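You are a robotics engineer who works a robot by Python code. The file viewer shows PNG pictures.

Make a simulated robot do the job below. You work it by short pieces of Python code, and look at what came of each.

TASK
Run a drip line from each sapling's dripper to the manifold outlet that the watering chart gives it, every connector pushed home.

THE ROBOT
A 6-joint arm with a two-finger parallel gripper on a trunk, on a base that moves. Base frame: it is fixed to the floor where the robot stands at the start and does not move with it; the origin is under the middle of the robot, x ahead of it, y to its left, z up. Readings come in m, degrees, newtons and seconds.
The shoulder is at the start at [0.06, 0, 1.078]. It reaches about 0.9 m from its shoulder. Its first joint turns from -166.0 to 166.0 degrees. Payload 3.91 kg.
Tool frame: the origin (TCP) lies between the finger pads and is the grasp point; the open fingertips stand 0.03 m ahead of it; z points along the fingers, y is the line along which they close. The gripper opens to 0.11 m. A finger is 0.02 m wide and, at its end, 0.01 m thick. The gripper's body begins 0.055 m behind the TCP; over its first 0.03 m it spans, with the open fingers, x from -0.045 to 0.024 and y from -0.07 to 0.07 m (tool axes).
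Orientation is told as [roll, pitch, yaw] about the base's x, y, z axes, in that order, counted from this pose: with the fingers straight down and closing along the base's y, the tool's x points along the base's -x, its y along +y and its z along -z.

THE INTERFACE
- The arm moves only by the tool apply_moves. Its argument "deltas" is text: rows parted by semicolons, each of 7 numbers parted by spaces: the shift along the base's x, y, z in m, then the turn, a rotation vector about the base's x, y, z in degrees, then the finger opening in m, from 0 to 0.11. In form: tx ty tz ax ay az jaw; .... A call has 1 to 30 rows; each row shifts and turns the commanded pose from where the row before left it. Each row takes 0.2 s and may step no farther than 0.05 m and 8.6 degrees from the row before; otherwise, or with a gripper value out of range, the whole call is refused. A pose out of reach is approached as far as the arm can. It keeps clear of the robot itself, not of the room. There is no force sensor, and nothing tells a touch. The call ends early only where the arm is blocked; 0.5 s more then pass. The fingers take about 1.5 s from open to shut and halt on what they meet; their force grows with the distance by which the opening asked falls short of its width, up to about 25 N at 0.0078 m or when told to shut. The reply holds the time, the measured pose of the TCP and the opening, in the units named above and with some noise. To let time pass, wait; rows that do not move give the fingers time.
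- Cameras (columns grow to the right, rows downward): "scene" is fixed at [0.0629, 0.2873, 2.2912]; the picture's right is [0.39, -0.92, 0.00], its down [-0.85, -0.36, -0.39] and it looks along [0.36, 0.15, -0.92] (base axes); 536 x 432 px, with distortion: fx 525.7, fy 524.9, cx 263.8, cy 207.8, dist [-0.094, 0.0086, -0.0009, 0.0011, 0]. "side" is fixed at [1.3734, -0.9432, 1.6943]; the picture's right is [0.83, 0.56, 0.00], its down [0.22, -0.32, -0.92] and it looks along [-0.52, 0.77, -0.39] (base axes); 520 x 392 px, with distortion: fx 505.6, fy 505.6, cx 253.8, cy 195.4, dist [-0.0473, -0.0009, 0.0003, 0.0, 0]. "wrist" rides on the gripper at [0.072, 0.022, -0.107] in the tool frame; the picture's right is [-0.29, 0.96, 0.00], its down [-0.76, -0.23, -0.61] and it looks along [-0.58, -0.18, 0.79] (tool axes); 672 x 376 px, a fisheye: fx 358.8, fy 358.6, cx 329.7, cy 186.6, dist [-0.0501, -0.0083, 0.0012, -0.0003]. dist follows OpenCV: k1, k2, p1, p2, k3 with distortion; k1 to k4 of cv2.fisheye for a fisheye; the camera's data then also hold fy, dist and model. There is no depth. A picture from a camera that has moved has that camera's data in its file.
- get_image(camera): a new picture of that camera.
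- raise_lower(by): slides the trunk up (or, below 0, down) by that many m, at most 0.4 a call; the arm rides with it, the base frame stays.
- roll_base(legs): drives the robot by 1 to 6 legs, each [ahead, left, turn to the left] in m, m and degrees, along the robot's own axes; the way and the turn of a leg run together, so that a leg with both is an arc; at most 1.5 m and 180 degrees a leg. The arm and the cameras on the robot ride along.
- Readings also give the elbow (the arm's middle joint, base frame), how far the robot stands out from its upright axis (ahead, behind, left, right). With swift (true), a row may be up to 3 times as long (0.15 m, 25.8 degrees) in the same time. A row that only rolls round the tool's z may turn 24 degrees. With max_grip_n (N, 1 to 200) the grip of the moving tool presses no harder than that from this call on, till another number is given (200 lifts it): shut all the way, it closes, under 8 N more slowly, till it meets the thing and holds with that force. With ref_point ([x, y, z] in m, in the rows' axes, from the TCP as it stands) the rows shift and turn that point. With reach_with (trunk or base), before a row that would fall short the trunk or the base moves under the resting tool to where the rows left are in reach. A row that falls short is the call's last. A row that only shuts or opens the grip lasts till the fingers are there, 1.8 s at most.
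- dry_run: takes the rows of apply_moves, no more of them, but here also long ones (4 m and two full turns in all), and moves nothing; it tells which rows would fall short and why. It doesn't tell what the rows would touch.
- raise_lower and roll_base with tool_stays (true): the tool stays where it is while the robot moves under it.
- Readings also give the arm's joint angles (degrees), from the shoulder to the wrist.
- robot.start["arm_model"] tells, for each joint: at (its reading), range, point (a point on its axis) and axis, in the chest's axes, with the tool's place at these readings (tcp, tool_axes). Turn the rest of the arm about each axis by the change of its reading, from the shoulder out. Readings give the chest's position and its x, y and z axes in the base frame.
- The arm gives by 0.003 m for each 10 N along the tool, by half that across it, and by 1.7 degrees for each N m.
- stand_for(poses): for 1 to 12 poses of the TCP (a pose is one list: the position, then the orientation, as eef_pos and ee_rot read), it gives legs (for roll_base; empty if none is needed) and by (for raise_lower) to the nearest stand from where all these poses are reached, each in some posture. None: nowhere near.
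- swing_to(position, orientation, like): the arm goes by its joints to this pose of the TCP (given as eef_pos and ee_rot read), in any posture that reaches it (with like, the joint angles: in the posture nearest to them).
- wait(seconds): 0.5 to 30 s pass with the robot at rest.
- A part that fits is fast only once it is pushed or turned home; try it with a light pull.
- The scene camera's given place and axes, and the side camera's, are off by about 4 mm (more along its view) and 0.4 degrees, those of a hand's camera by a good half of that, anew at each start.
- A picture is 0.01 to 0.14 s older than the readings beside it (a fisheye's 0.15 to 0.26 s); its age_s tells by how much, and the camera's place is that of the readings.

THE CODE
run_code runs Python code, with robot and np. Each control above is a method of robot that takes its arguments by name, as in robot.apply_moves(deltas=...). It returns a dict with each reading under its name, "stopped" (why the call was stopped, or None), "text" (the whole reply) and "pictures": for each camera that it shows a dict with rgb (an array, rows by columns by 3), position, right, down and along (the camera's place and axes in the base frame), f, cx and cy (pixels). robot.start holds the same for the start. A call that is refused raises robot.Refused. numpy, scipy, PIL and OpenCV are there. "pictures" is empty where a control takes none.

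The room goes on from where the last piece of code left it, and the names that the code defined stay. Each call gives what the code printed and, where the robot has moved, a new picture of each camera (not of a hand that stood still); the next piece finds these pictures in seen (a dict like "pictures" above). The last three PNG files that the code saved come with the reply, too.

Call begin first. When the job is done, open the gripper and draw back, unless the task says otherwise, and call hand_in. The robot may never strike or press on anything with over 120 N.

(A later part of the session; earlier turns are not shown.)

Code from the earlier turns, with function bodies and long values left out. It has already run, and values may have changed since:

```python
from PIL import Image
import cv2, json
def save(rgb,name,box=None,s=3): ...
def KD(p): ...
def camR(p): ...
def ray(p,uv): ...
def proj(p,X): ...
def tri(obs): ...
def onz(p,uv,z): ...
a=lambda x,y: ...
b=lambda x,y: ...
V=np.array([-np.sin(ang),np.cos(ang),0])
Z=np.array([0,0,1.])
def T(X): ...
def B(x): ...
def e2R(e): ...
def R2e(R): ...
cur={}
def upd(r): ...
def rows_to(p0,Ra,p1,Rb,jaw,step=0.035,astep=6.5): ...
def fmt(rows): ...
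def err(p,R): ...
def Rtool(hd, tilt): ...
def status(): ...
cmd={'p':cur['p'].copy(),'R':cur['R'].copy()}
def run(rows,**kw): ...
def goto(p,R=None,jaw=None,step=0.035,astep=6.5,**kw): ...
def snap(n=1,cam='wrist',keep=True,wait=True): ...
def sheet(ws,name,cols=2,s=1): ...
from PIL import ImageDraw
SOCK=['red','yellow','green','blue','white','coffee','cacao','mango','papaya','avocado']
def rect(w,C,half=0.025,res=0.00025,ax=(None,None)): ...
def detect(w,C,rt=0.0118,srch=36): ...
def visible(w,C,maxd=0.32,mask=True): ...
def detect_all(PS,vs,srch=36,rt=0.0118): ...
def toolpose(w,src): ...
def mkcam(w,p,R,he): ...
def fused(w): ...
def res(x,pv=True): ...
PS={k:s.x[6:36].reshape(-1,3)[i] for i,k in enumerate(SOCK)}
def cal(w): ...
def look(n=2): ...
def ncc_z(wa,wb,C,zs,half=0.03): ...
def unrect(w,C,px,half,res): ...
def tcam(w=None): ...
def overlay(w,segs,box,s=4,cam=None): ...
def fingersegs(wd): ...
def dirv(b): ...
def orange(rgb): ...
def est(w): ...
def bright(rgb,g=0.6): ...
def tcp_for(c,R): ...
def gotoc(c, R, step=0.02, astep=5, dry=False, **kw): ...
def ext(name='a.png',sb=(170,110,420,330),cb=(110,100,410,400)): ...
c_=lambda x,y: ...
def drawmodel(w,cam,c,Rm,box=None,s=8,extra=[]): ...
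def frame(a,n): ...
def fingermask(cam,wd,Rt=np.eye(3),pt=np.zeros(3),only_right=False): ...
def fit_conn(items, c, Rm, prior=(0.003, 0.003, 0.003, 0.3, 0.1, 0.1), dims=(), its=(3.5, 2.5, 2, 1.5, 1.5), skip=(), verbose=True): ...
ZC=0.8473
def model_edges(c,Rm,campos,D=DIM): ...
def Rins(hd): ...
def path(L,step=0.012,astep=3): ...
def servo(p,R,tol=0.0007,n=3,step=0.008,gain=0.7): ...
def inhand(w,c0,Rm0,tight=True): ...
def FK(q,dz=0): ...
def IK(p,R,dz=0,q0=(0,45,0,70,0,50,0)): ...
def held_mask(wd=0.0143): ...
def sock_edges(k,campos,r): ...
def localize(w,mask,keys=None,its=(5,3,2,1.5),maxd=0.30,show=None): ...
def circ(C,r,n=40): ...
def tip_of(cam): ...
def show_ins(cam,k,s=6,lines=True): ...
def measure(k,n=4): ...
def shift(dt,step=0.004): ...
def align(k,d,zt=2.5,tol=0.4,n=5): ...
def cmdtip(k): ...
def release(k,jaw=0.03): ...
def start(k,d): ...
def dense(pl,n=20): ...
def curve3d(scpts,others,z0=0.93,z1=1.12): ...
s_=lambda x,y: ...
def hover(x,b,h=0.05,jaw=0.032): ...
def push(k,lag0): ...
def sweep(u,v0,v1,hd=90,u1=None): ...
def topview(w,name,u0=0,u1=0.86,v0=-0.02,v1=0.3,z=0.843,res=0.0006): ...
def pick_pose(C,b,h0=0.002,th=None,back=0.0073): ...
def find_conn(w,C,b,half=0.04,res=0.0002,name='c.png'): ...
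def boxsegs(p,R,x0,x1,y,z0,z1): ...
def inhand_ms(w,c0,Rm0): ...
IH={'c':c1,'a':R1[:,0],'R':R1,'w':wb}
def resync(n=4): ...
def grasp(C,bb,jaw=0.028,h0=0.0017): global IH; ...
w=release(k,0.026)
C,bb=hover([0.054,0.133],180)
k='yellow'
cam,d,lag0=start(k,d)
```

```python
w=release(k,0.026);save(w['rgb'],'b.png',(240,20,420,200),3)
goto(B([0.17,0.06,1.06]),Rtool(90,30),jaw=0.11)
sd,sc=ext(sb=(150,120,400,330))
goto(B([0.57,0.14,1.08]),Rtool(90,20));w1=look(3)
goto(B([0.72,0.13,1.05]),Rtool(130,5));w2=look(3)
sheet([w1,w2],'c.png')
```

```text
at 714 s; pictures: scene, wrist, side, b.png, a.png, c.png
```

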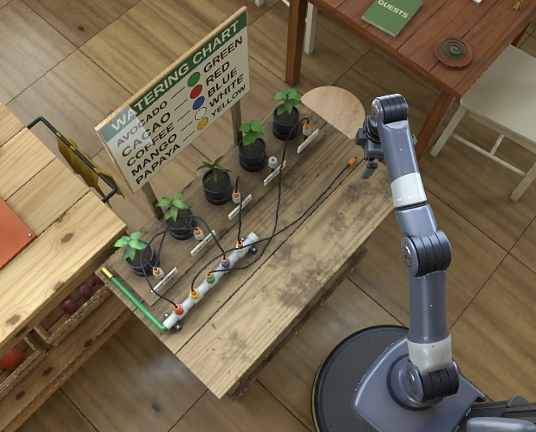

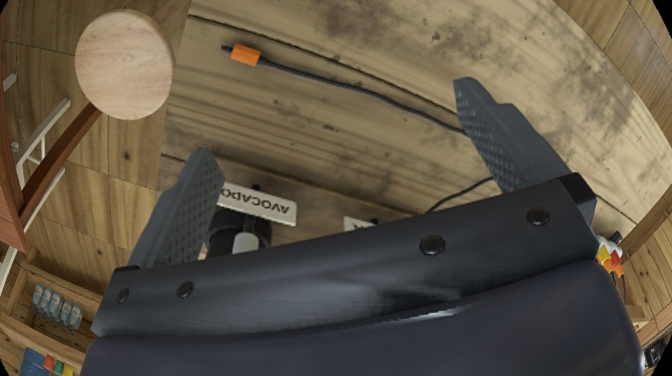

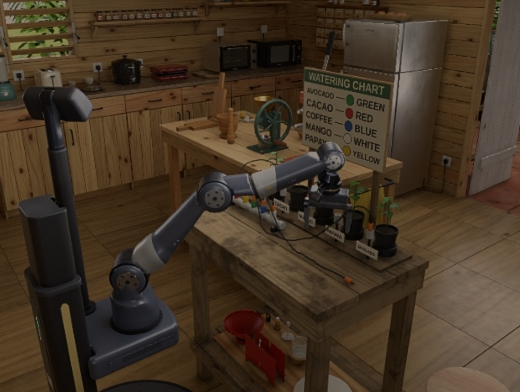

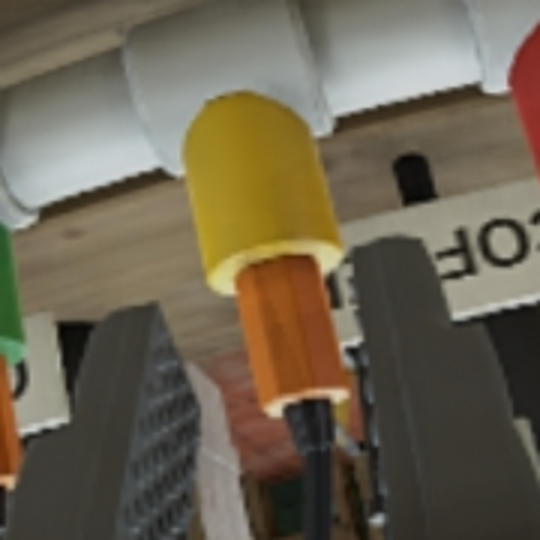

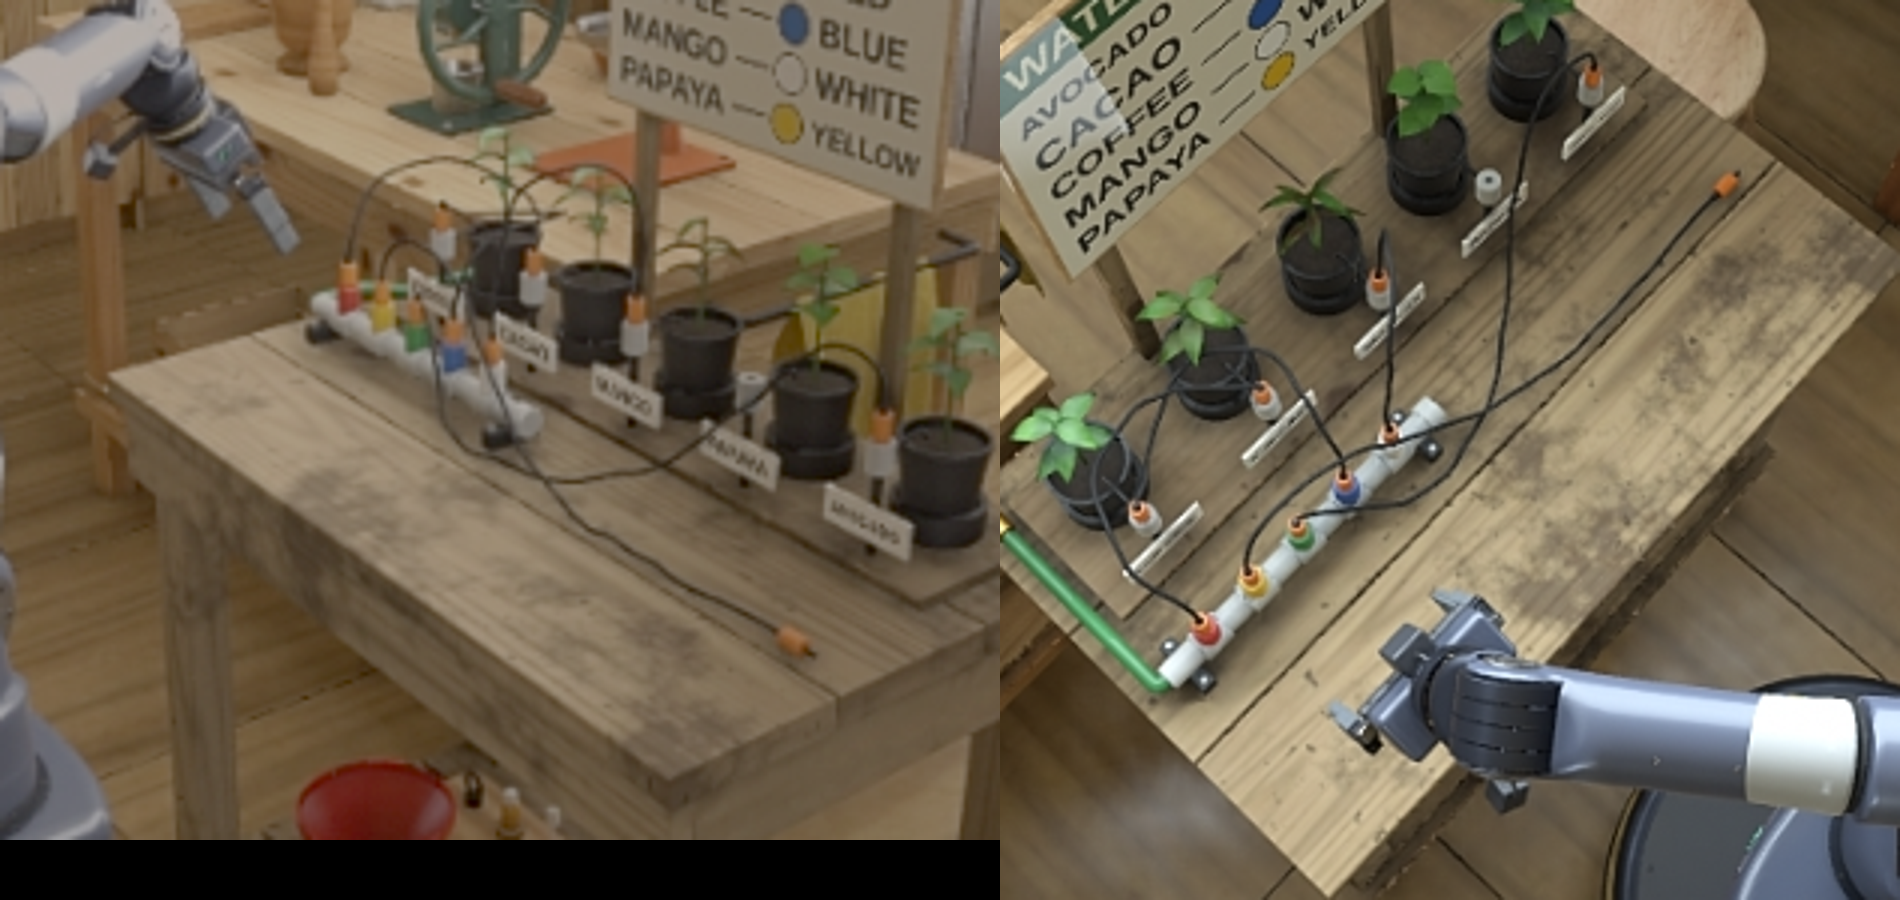

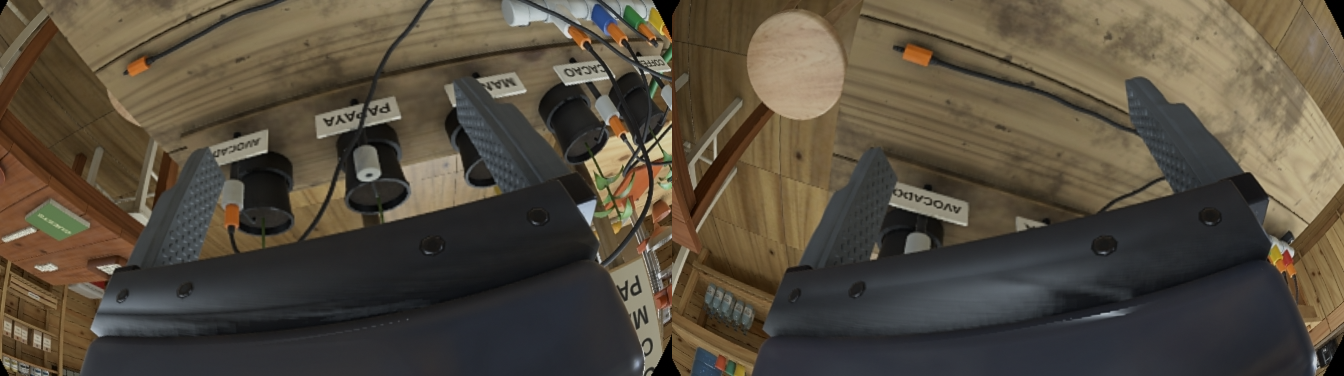

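```python
LE=curve3d([(1590,58),(1570,62),(1545,92),(1528,130),(1515,185),(1510,240),(1507,300),(1498,370)],
 [(w1,[(431,0),(410,28),(388,55),(372,88),(358,125),(345,160),(330,195),(315,222),(298,242),(270,262),(245,258),(233,240),(231,226)]),(sd,[s_(*q) for q in [(885,405),(880,378),(860,353),(830,345),(800,355),(770,380),(735,410),(700,440),(660,467),(610,478),(555,482)]])],0.84,1.1)
```

```text
[0.7059 0.33   1.015 ] 0.5
[0.6845 0.3372 1.025 ] 1.3
[0.6499 0.337  1.013 ] 1.6
[0.6203 0.3306 0.987 ] 2.4
[0.5864 0.3147 0.943 ] 2.1
[0.5543 0.2905 0.904 ] 1.7
[0.5169 0.2592 0.869 ] 1.0
[0.4629 0.2212 0.847 ] 2.5
at 714 s; pictures: none, as the robot has not moved
```

```python
C=onz(w2,(245,54),ZC);print(T(C))
goto(B([0.73,0.17,0.99]),Rtool(165,-25),jaw=0.032)
C,bb=hover(T(C),0)
wa,wb=grasp(C,bb,jaw=0.028)
k='papaya'
ok=path([([0.755,0.185,0.89],178,-45),([0.68,0.16,1.0],150,-5),([0.60,0.19,1.04],110,32),([0.572,0.28,1.015],92,45)],0.012,4)
gotoc(PS[k]+Z*(0.0244+0.010),Rins(92),step=0.008)
cam,d=measure(k);inhand(cam,IH['c'],IH['R'])
sheet([show_ins(cam,k,4),show_ins(cam,k,4,lines=False)],'c.png');sd,sc=ext(sb=(150,120,400,330));status()
```

```text
[0.7736 0.1873 0.8473]
conn [0.7733 0.1877 0.8473] head -1.75 width 17.0 len 27.5
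conn [0.7731 0.1872 0.8473] head -2.25 width 16.8 len 27.9
servo err [-0.8723  0.4664 -0.0148] [-0.1004 -0.0212 -0.1752]
at grasp [-0.3778 -0.4804 -0.1941]
width 0.014
prior [-0.0014 -0.0002  0.0305] [0.7069 0.     0.7073]
n 79 rms 0.42 d(a,n,s)mm [0.5216 0.0149 0.1227] roll,yaw,pitch [-4.4363  0.2341  0.3254] sd [0.0739 0.143  0.0426] [0.4286 0.1344 0.2901] {}
in hand [-0.001  -0.0001  0.0309] [ 0.7116 -0.0019  0.7026]
 loc n 84 med 0.19 dp [ 0.7 -0.3 -0.4] dr [-0.04  0.08 -0.01] r 12.09
tip-socket (u,v,z) mm [-0.81  1.56 10.29] axis [-0.    -0.006 -1.   ] w 0.014
n 82 rms 0.44 d(a,n,s)mm [0.0345 0.0286 0.1054] roll,yaw,pitch [-1.0607  0.2063  0.2723] sd [0.0719 0.1439 0.0377] [0.4231 0.1252 0.2874] {}
t 736.6 tcp(table) [0.5677 0.3129 1.0135] rot [0.1, -45.0, 72.0] w 0.014 q [18.7, 42.7, 0.0, 47.0, 18.6, 48.4, -26.7]
at 737 s; pictures: scene, wrist, side, b.png, c.png, a.png
```

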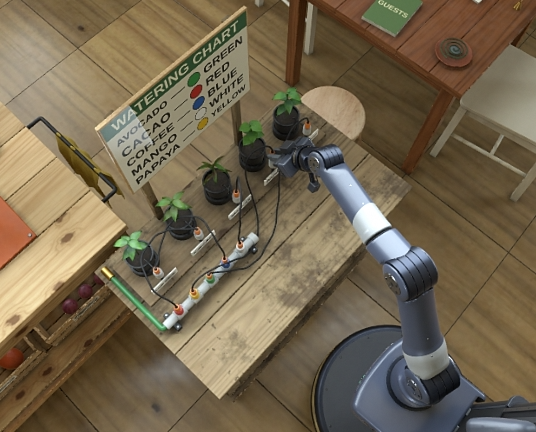

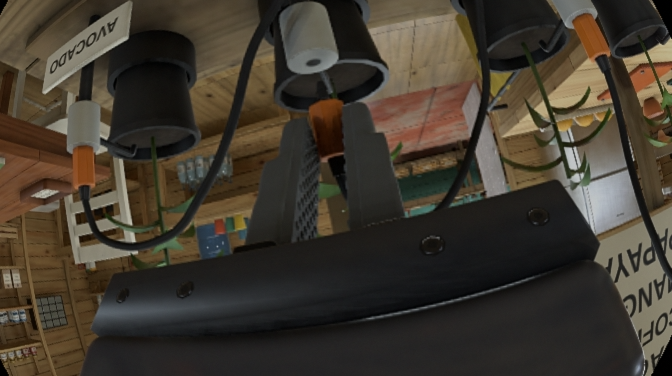

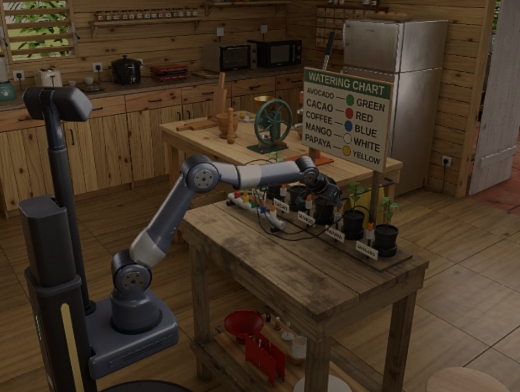

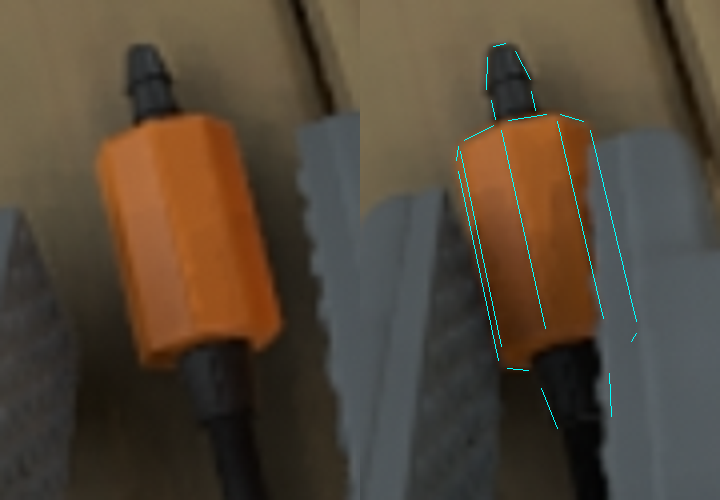

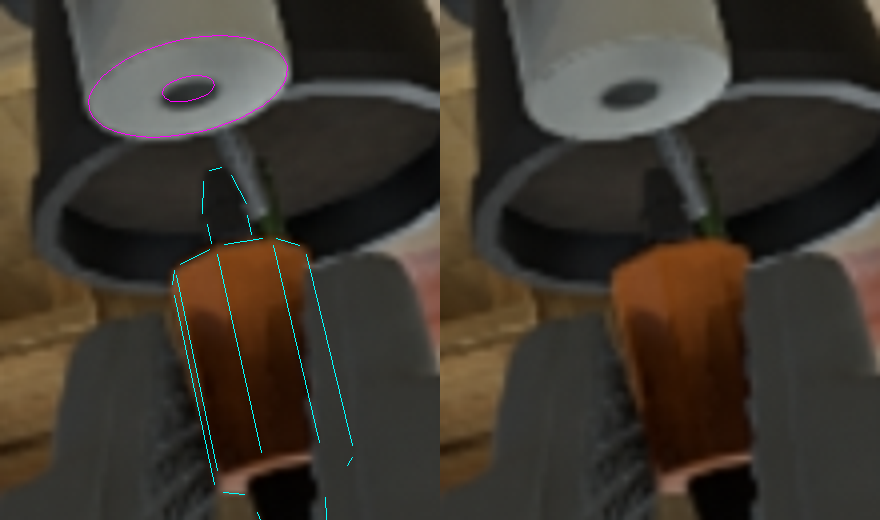

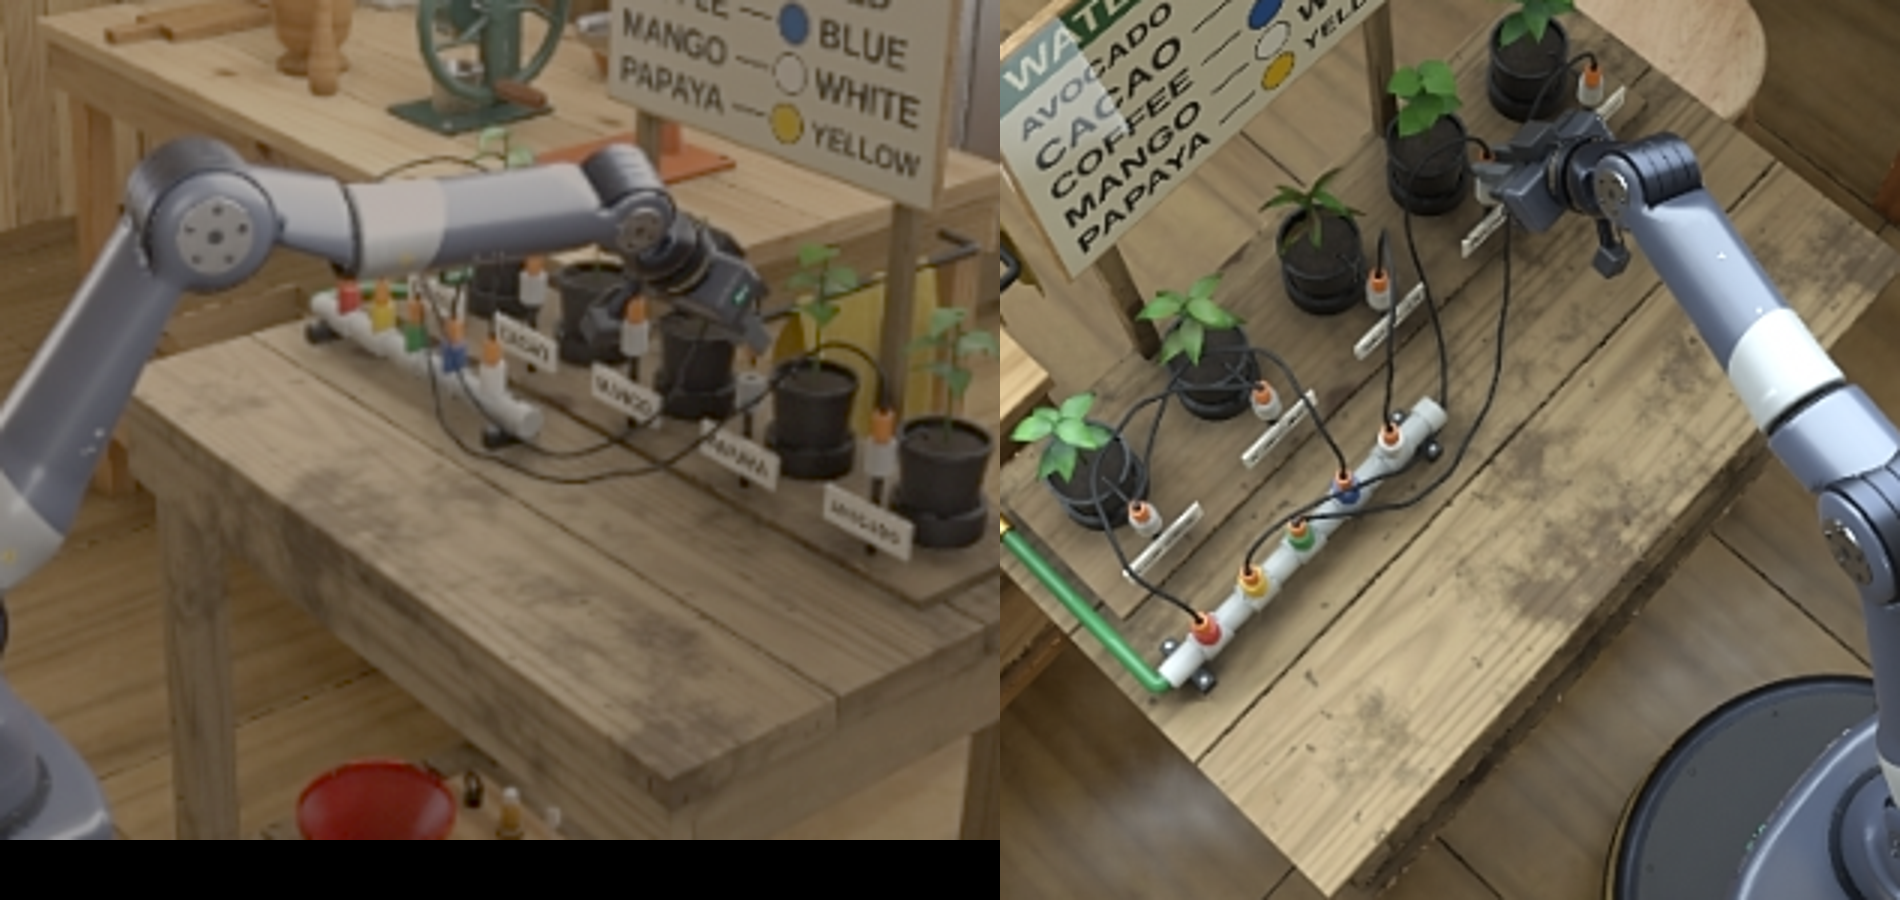

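```python
cam,d,lag0=start(k,d)
if d[2]<-1.3: ok=push(k,lag0)
```

```text
loc n 90 med 0.25 dp [0.6 0.1 0.1] dr [ 0.01  0.09 -0.  ] r 12.04
tip-socket (u,v,z) mm [-0.57 -0.52  2.53] axis [-0.001 -0.006 -1.   ] w 0.014
 loc n 87 med 0.23 dp [0.4 0.  0.3] dr [ 0.    0.06 -0.01] r 12.09
tip-socket (u,v,z) mm [-0.6  -0.53  2.65] axis [-0.    -0.006 -1.   ] w 0.014
 loc n 88 med 0.21 dp [ 0.3 -0.6 -0.6] dr [-0.01  0.11 -0.  ] r 12.07
tip-socket (u,v,z) mm [0.72 0.5  1.42] axis [-0.001 -0.005 -1.   ] w 0.014
 loc n 91 med 0.19 dp [-0.2  0.6 -0.4] dr [0.01 0.1  0.03] r 12.06
tip-socket (u,v,z) mm [0.57 0.1  2.68] axis [-0.001 -0.006 -1.   ] w 0.014
 loc n 86 med 0.24 dp [ 0.6  0.6 -0.2] dr [ 0.04  0.14 -0.01] r 12.02
tip-socket (u,v,z) mm [-0.26  0.41  2.39] axis [-0.002 -0.005 -1.   ] w 0.014
 loc n 90 med 0.18 dp [-0.2  0.  -0. ] dr [0.01 0.12 0.06] r 12.03
tip-socket (u,v,z) mm [-0.03 -0.21 -2.58] axis [-0.001 -0.002 -1.   ] w 0.014
lag -0.39557830601844035 0.5252535583831763
 loc n 82 med 0.18 dp [0.5 0.1 0.1] dr [0.01 0.06 0.05] r 12.06
tip-socket (u,v,z) mm [-0.08 -0.26 -5.01] axis [ 0. -0. -1.] w 0.014
    lag 1.5
 loc n 79 med 0.25 dp [ 0.6  0.1 -0.3] dr [ 0.01  0.15 -0.03] r 12.00
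tip-socket (u,v,z) mm [-0.18 -0.36 -6.37] axis [-0.001  0.005 -1.   ] w 0.014
    lag 3.1
 loc n 80 med 0.18 dp [0.1 0.3 1. ] dr [ 0.03  0.13 -0.04] r 12.05
tip-socket (u,v,z) mm [-0.09 -0.37 -7.17] axis [-0.     0.009 -1.   ] w 0.014
    lag 5.3
 loc n 67 med 0.23 dp [-0.3 -0.2 -0.8] dr [-0.01 -0.05 -0.01] r 12.07
tip-socket (u,v,z) mm [-0.03 -0.29 -9.32] axis [ 0.002  0.005 -1.   ] w 0.014
    lag 5.2
 loc n 63 med 0.21 dp [ 0.2  0.4 -1. ] dr [-0.   -0.01  0.02] r 12.05
tip-socket (u,v,z) mm [ -0.04  -0.31 -13.47] axis [ 0.001  0.005 -1.   ] w 0.014
    lag 3.0
 loc n 64 med 0.18 dp [ 0.3  0.4 -1.1] dr [-0.   -0.03  0.01] r 12.05
tip-socket (u,v,z) mm [ -0.06  -0.31 -13.77] axis [ 0.001  0.007 -1.   ] w 0.014
    lag 4.7
 loc n 62 med 0.16 dp [ 0.1  0.4 -0.8] dr [ 0.   -0.03  0.03] r 12.06
tip-socket (u,v,z) mm [ -0.03  -0.2  -13.78] axis [ 0.002  0.011 -1.   ] w 0.014
    lag 6.7
 loc n 73 med 0.13 dp [0.  0.3 0.1] dr [ 0.01 -0.07  0.02] r 12.05
tip-socket (u,v,z) mm [ -0.03  -0.54 -11.52] axis [ 0.002 -0.005 -1.   ] w 0.014
 loc n 64 med 0.16 dp [-0.3  0.4 -1. ] dr [ 0.01 -0.02  0.04] r 12.05
tip-socket (u,v,z) mm [ -0.06  -0.34 -13.81] axis [ 0.003  0.007 -1.   ] w 0.014
seated and holds: False
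at 755 s; pictures: scene, wrist, side, b.png, c.png
```

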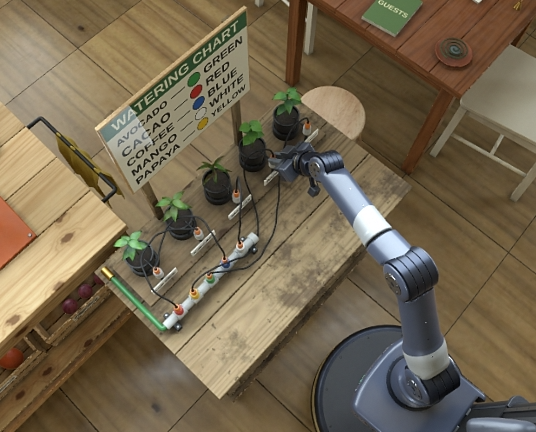

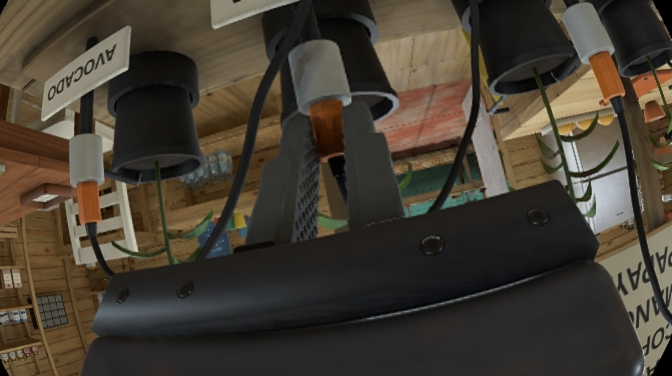

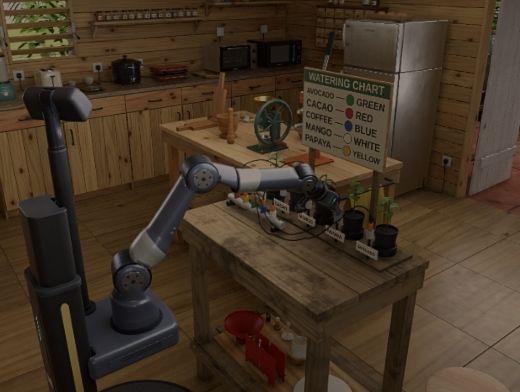

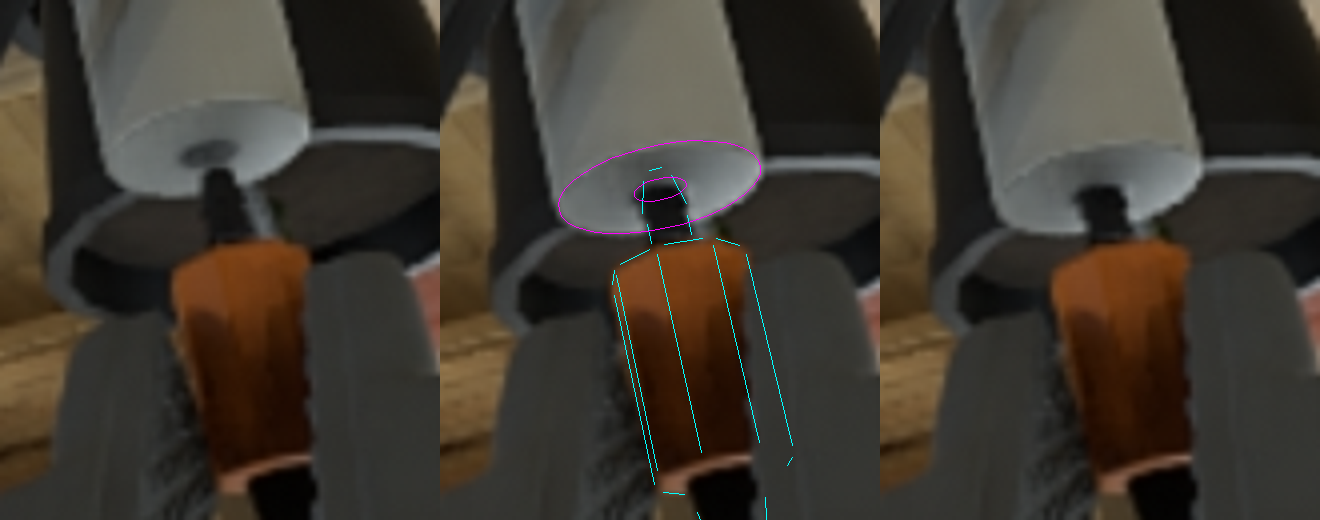

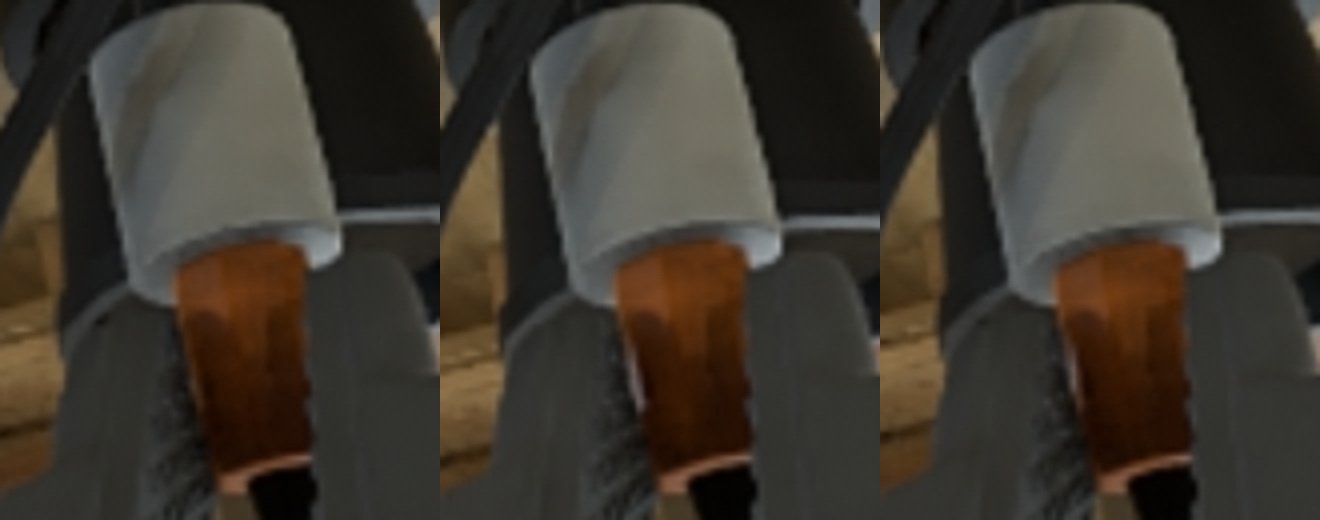

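```python
def relshift(wa_,wb_,box=(283,35,358,104)):
    g=lambda w:cv2.resize(cv2.cvtColor(w['rgb'],cv2.COLOR_RGB2GRAY),None,fx=4,fy=4,interpolation=cv2.INTER_CUBIC).astype(np.float32)
    A,Bm=g(wa_),g(wb_);x0,y0,x1,y1=[4*t for t in box]
    m=cv2.matchTemplate(Bm[y0-32:y1+32,x0-32:x1+32],A[y0:y1,x0:x1],cv2.TM_CCOEFF_NORMED);j=np.unravel_index(m.argmax(),m.shape)
    return (j[1]-32)/4,(j[0]-32)/4,round(float(m.max()),3)
shift([0,0,-4.5],0.002);wp=look(4);zp=cur['p'][2]
shift([0,0,9.5],0.002);wq=look(4);print('pull: dripper px shift',relshift(wp,wq),'connector px shift',relshift(wp,wq,(312,118,345,165)),'cmd tip',cmdtip(k))
shift([0,0,-9.5],0.002);wr=look(4);print('push: dripper px shift',relshift(wp,wr))
shift([0,0,5],0.002)
sheet([overlay(x,[],(275,30,385,170),4) for x in (wp,wq,wr)],'a.png',cols=3)
```

```text
pull: dripper px shift (np.float64(0.0), np.float64(0.25), 0.992) connector px shift (np.float64(0.0), np.float64(0.0), 0.987) cmd tip [ 0.8964 -1.492  -9.3881]
push: dripper px shift (np.float64(0.0), np.float64(0.0), 0.999)
at 761 s; pictures: scene, wrist, side, a.png
```

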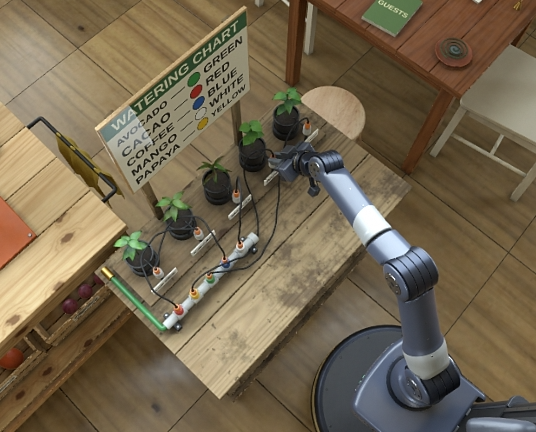

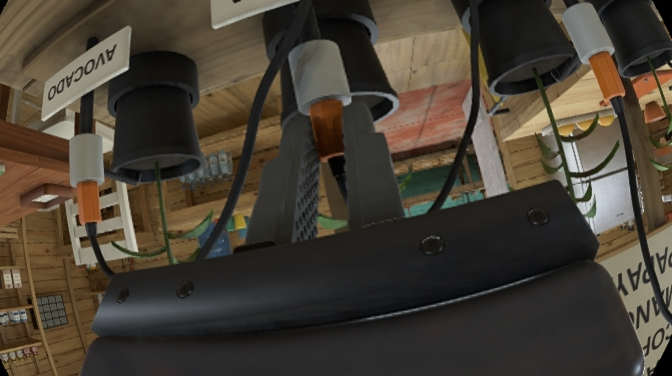

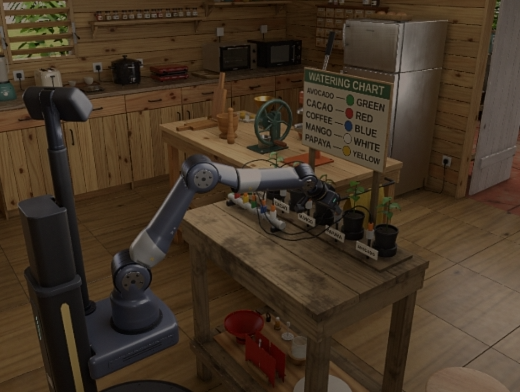

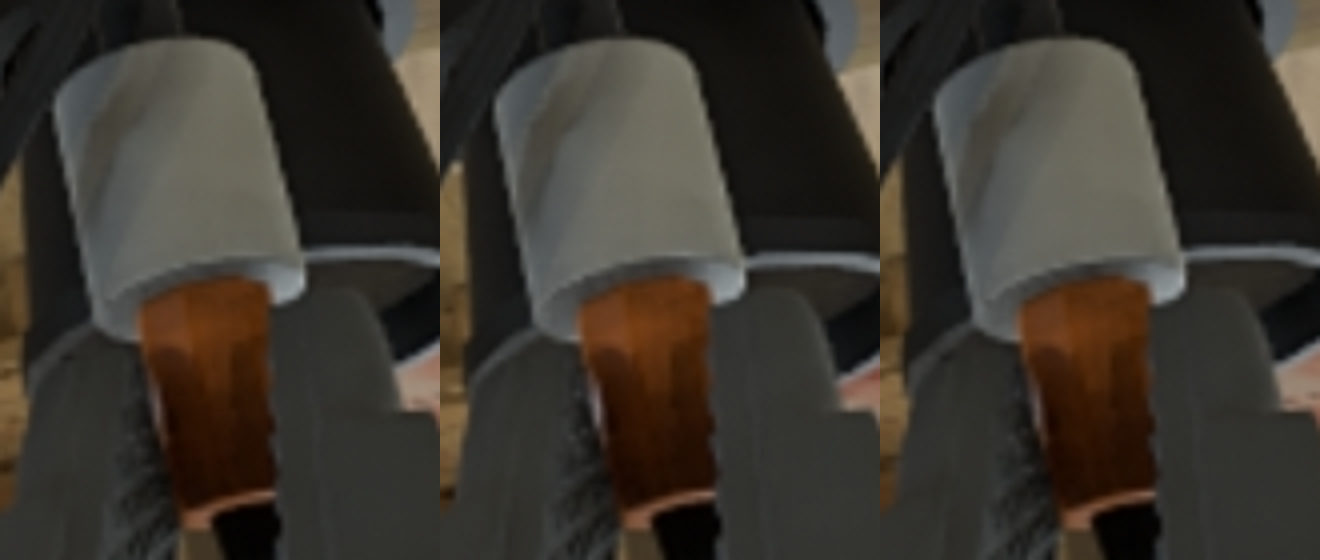

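```python
w=release(k,0.026)
goto(cmd['p']-dirv(92)*0.06+Z*0.02,step=0.02)
tiles={};fin=[]
def crop(w,k_):
    h=w['position']-PS[k_];h[2]=0;h/=np.linalg.norm(h)
    im=Image.fromarray(bright(rect(w,PS[k_]+Z*0.005,0.035,0.0002,(np.cross(Z,h),Z)),0.75));d=ImageDraw.Draw(im);d.text((4,4),k_,fill=(255,255,0))
    y=175-(0.024-0.005)/0.0002;d.line([100,y,125,y],fill=(0,255,255));d.line([100,200,112,200],fill=(0,255,255))
    return np.array(im)
for x,ks in [([0.70,0.20,1.0],['avocado']),([0.55,0.19,1.0],['papaya']),([0.41,0.16,1.0],['mango']),([0.31,0.12,0.955],['white','blue']),([0.22,0.13,1.0],['cacao']),([0.19,0.12,0.955],['green','yellow']),([0.12,0.12,0.955],['red']),([0.13,0.14,1.0],['coffee'])]:
    goto(B(x),Rtool(90,45),jaw=0.11,step=0.025);w=look(4);fin.append(w)
    for k_ in ks: tiles[k_]=crop(w,k_)
sheet([tiles[k_] for k_ in SOCK],'b.png',cols=5)
goto(B([0.30,0.0,1.08]),Rtool(90,35))
w=look(3)
goto(B([0.70,-0.06,1.15]),Rtool(90,10))
upd(robot.wait(seconds=3));sd,sc=ext(sb=(150,60,420,330),cb=(80,60,410,400))
Image.fromarray(bright(w['rgb'],0.8)).rotate(180).resize((1344,752),Image.BICUBIC).save('c.png');status()
```

```text
t 789.6 tcp(table) [ 0.6988 -0.0588  1.1479] rot [0.1, -10.1, 70.1] w 0.1097 q [48.2, 17.1, 0.0, 51.7, 7.7, 104.3, -44.8]
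at 790 s; pictures: scene, wrist, side, b.png, c.png
```

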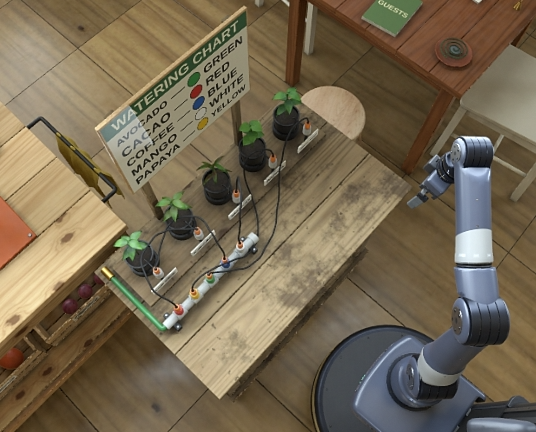

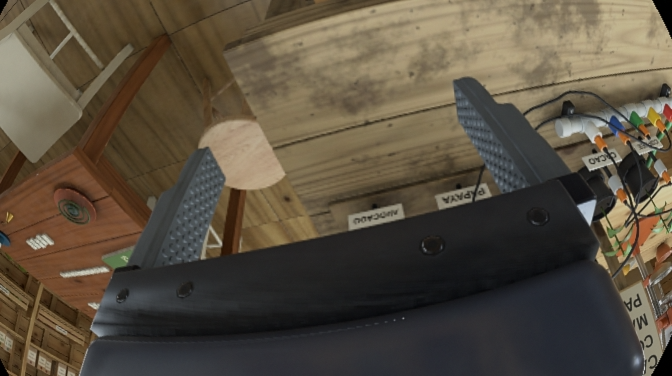

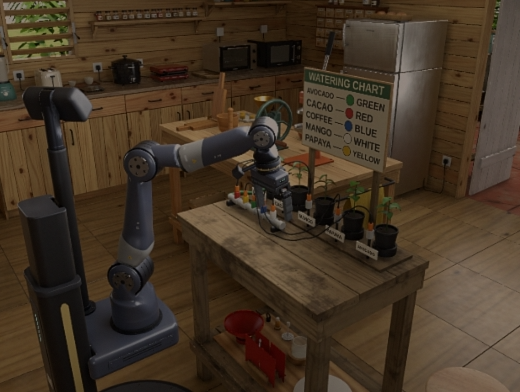

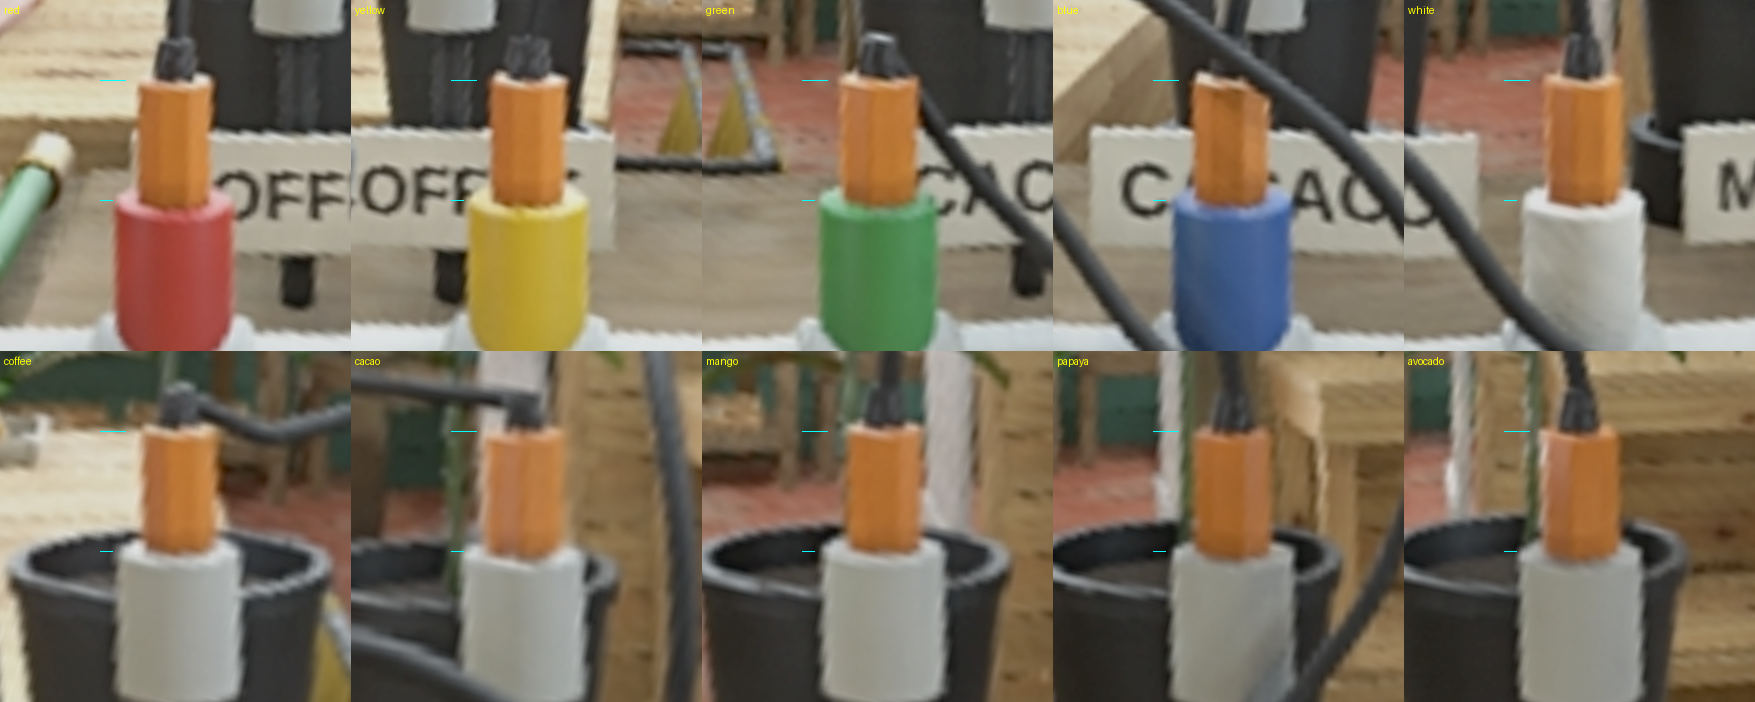

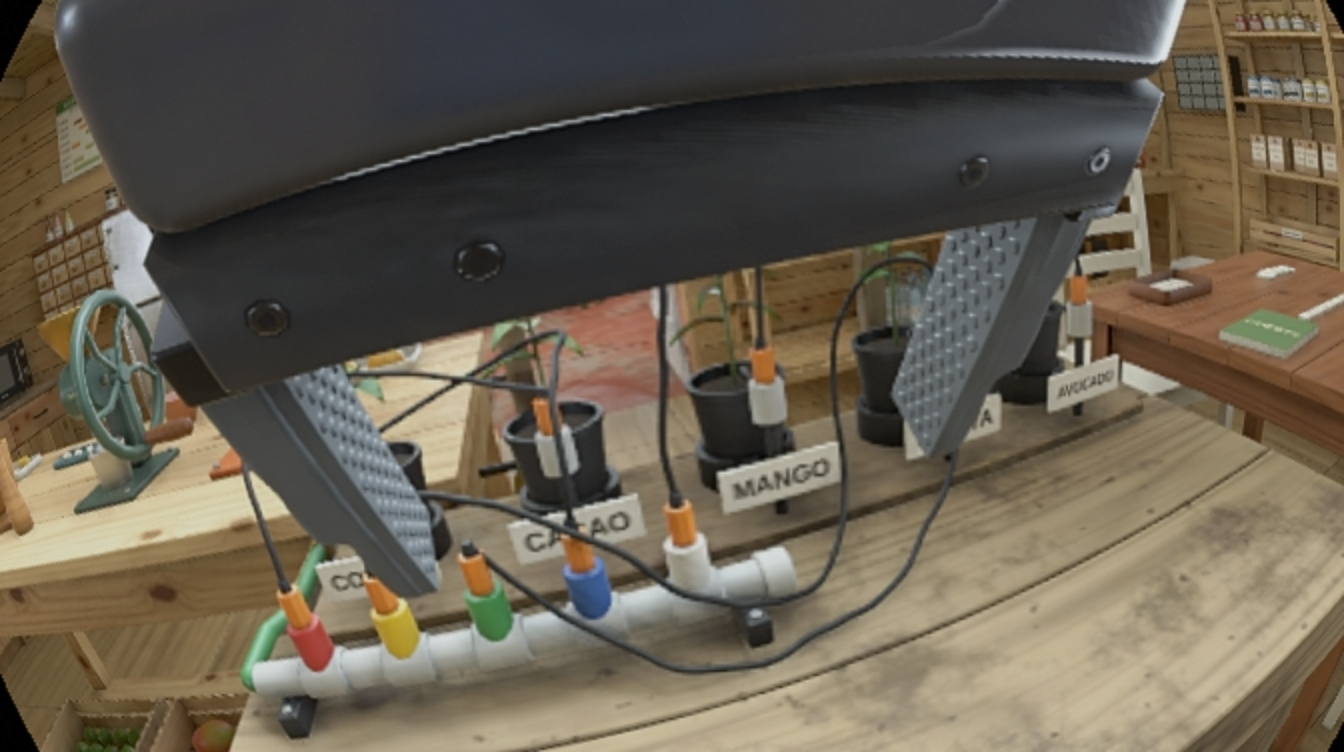

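Request:
hand_in()

```text
Handed in.
```

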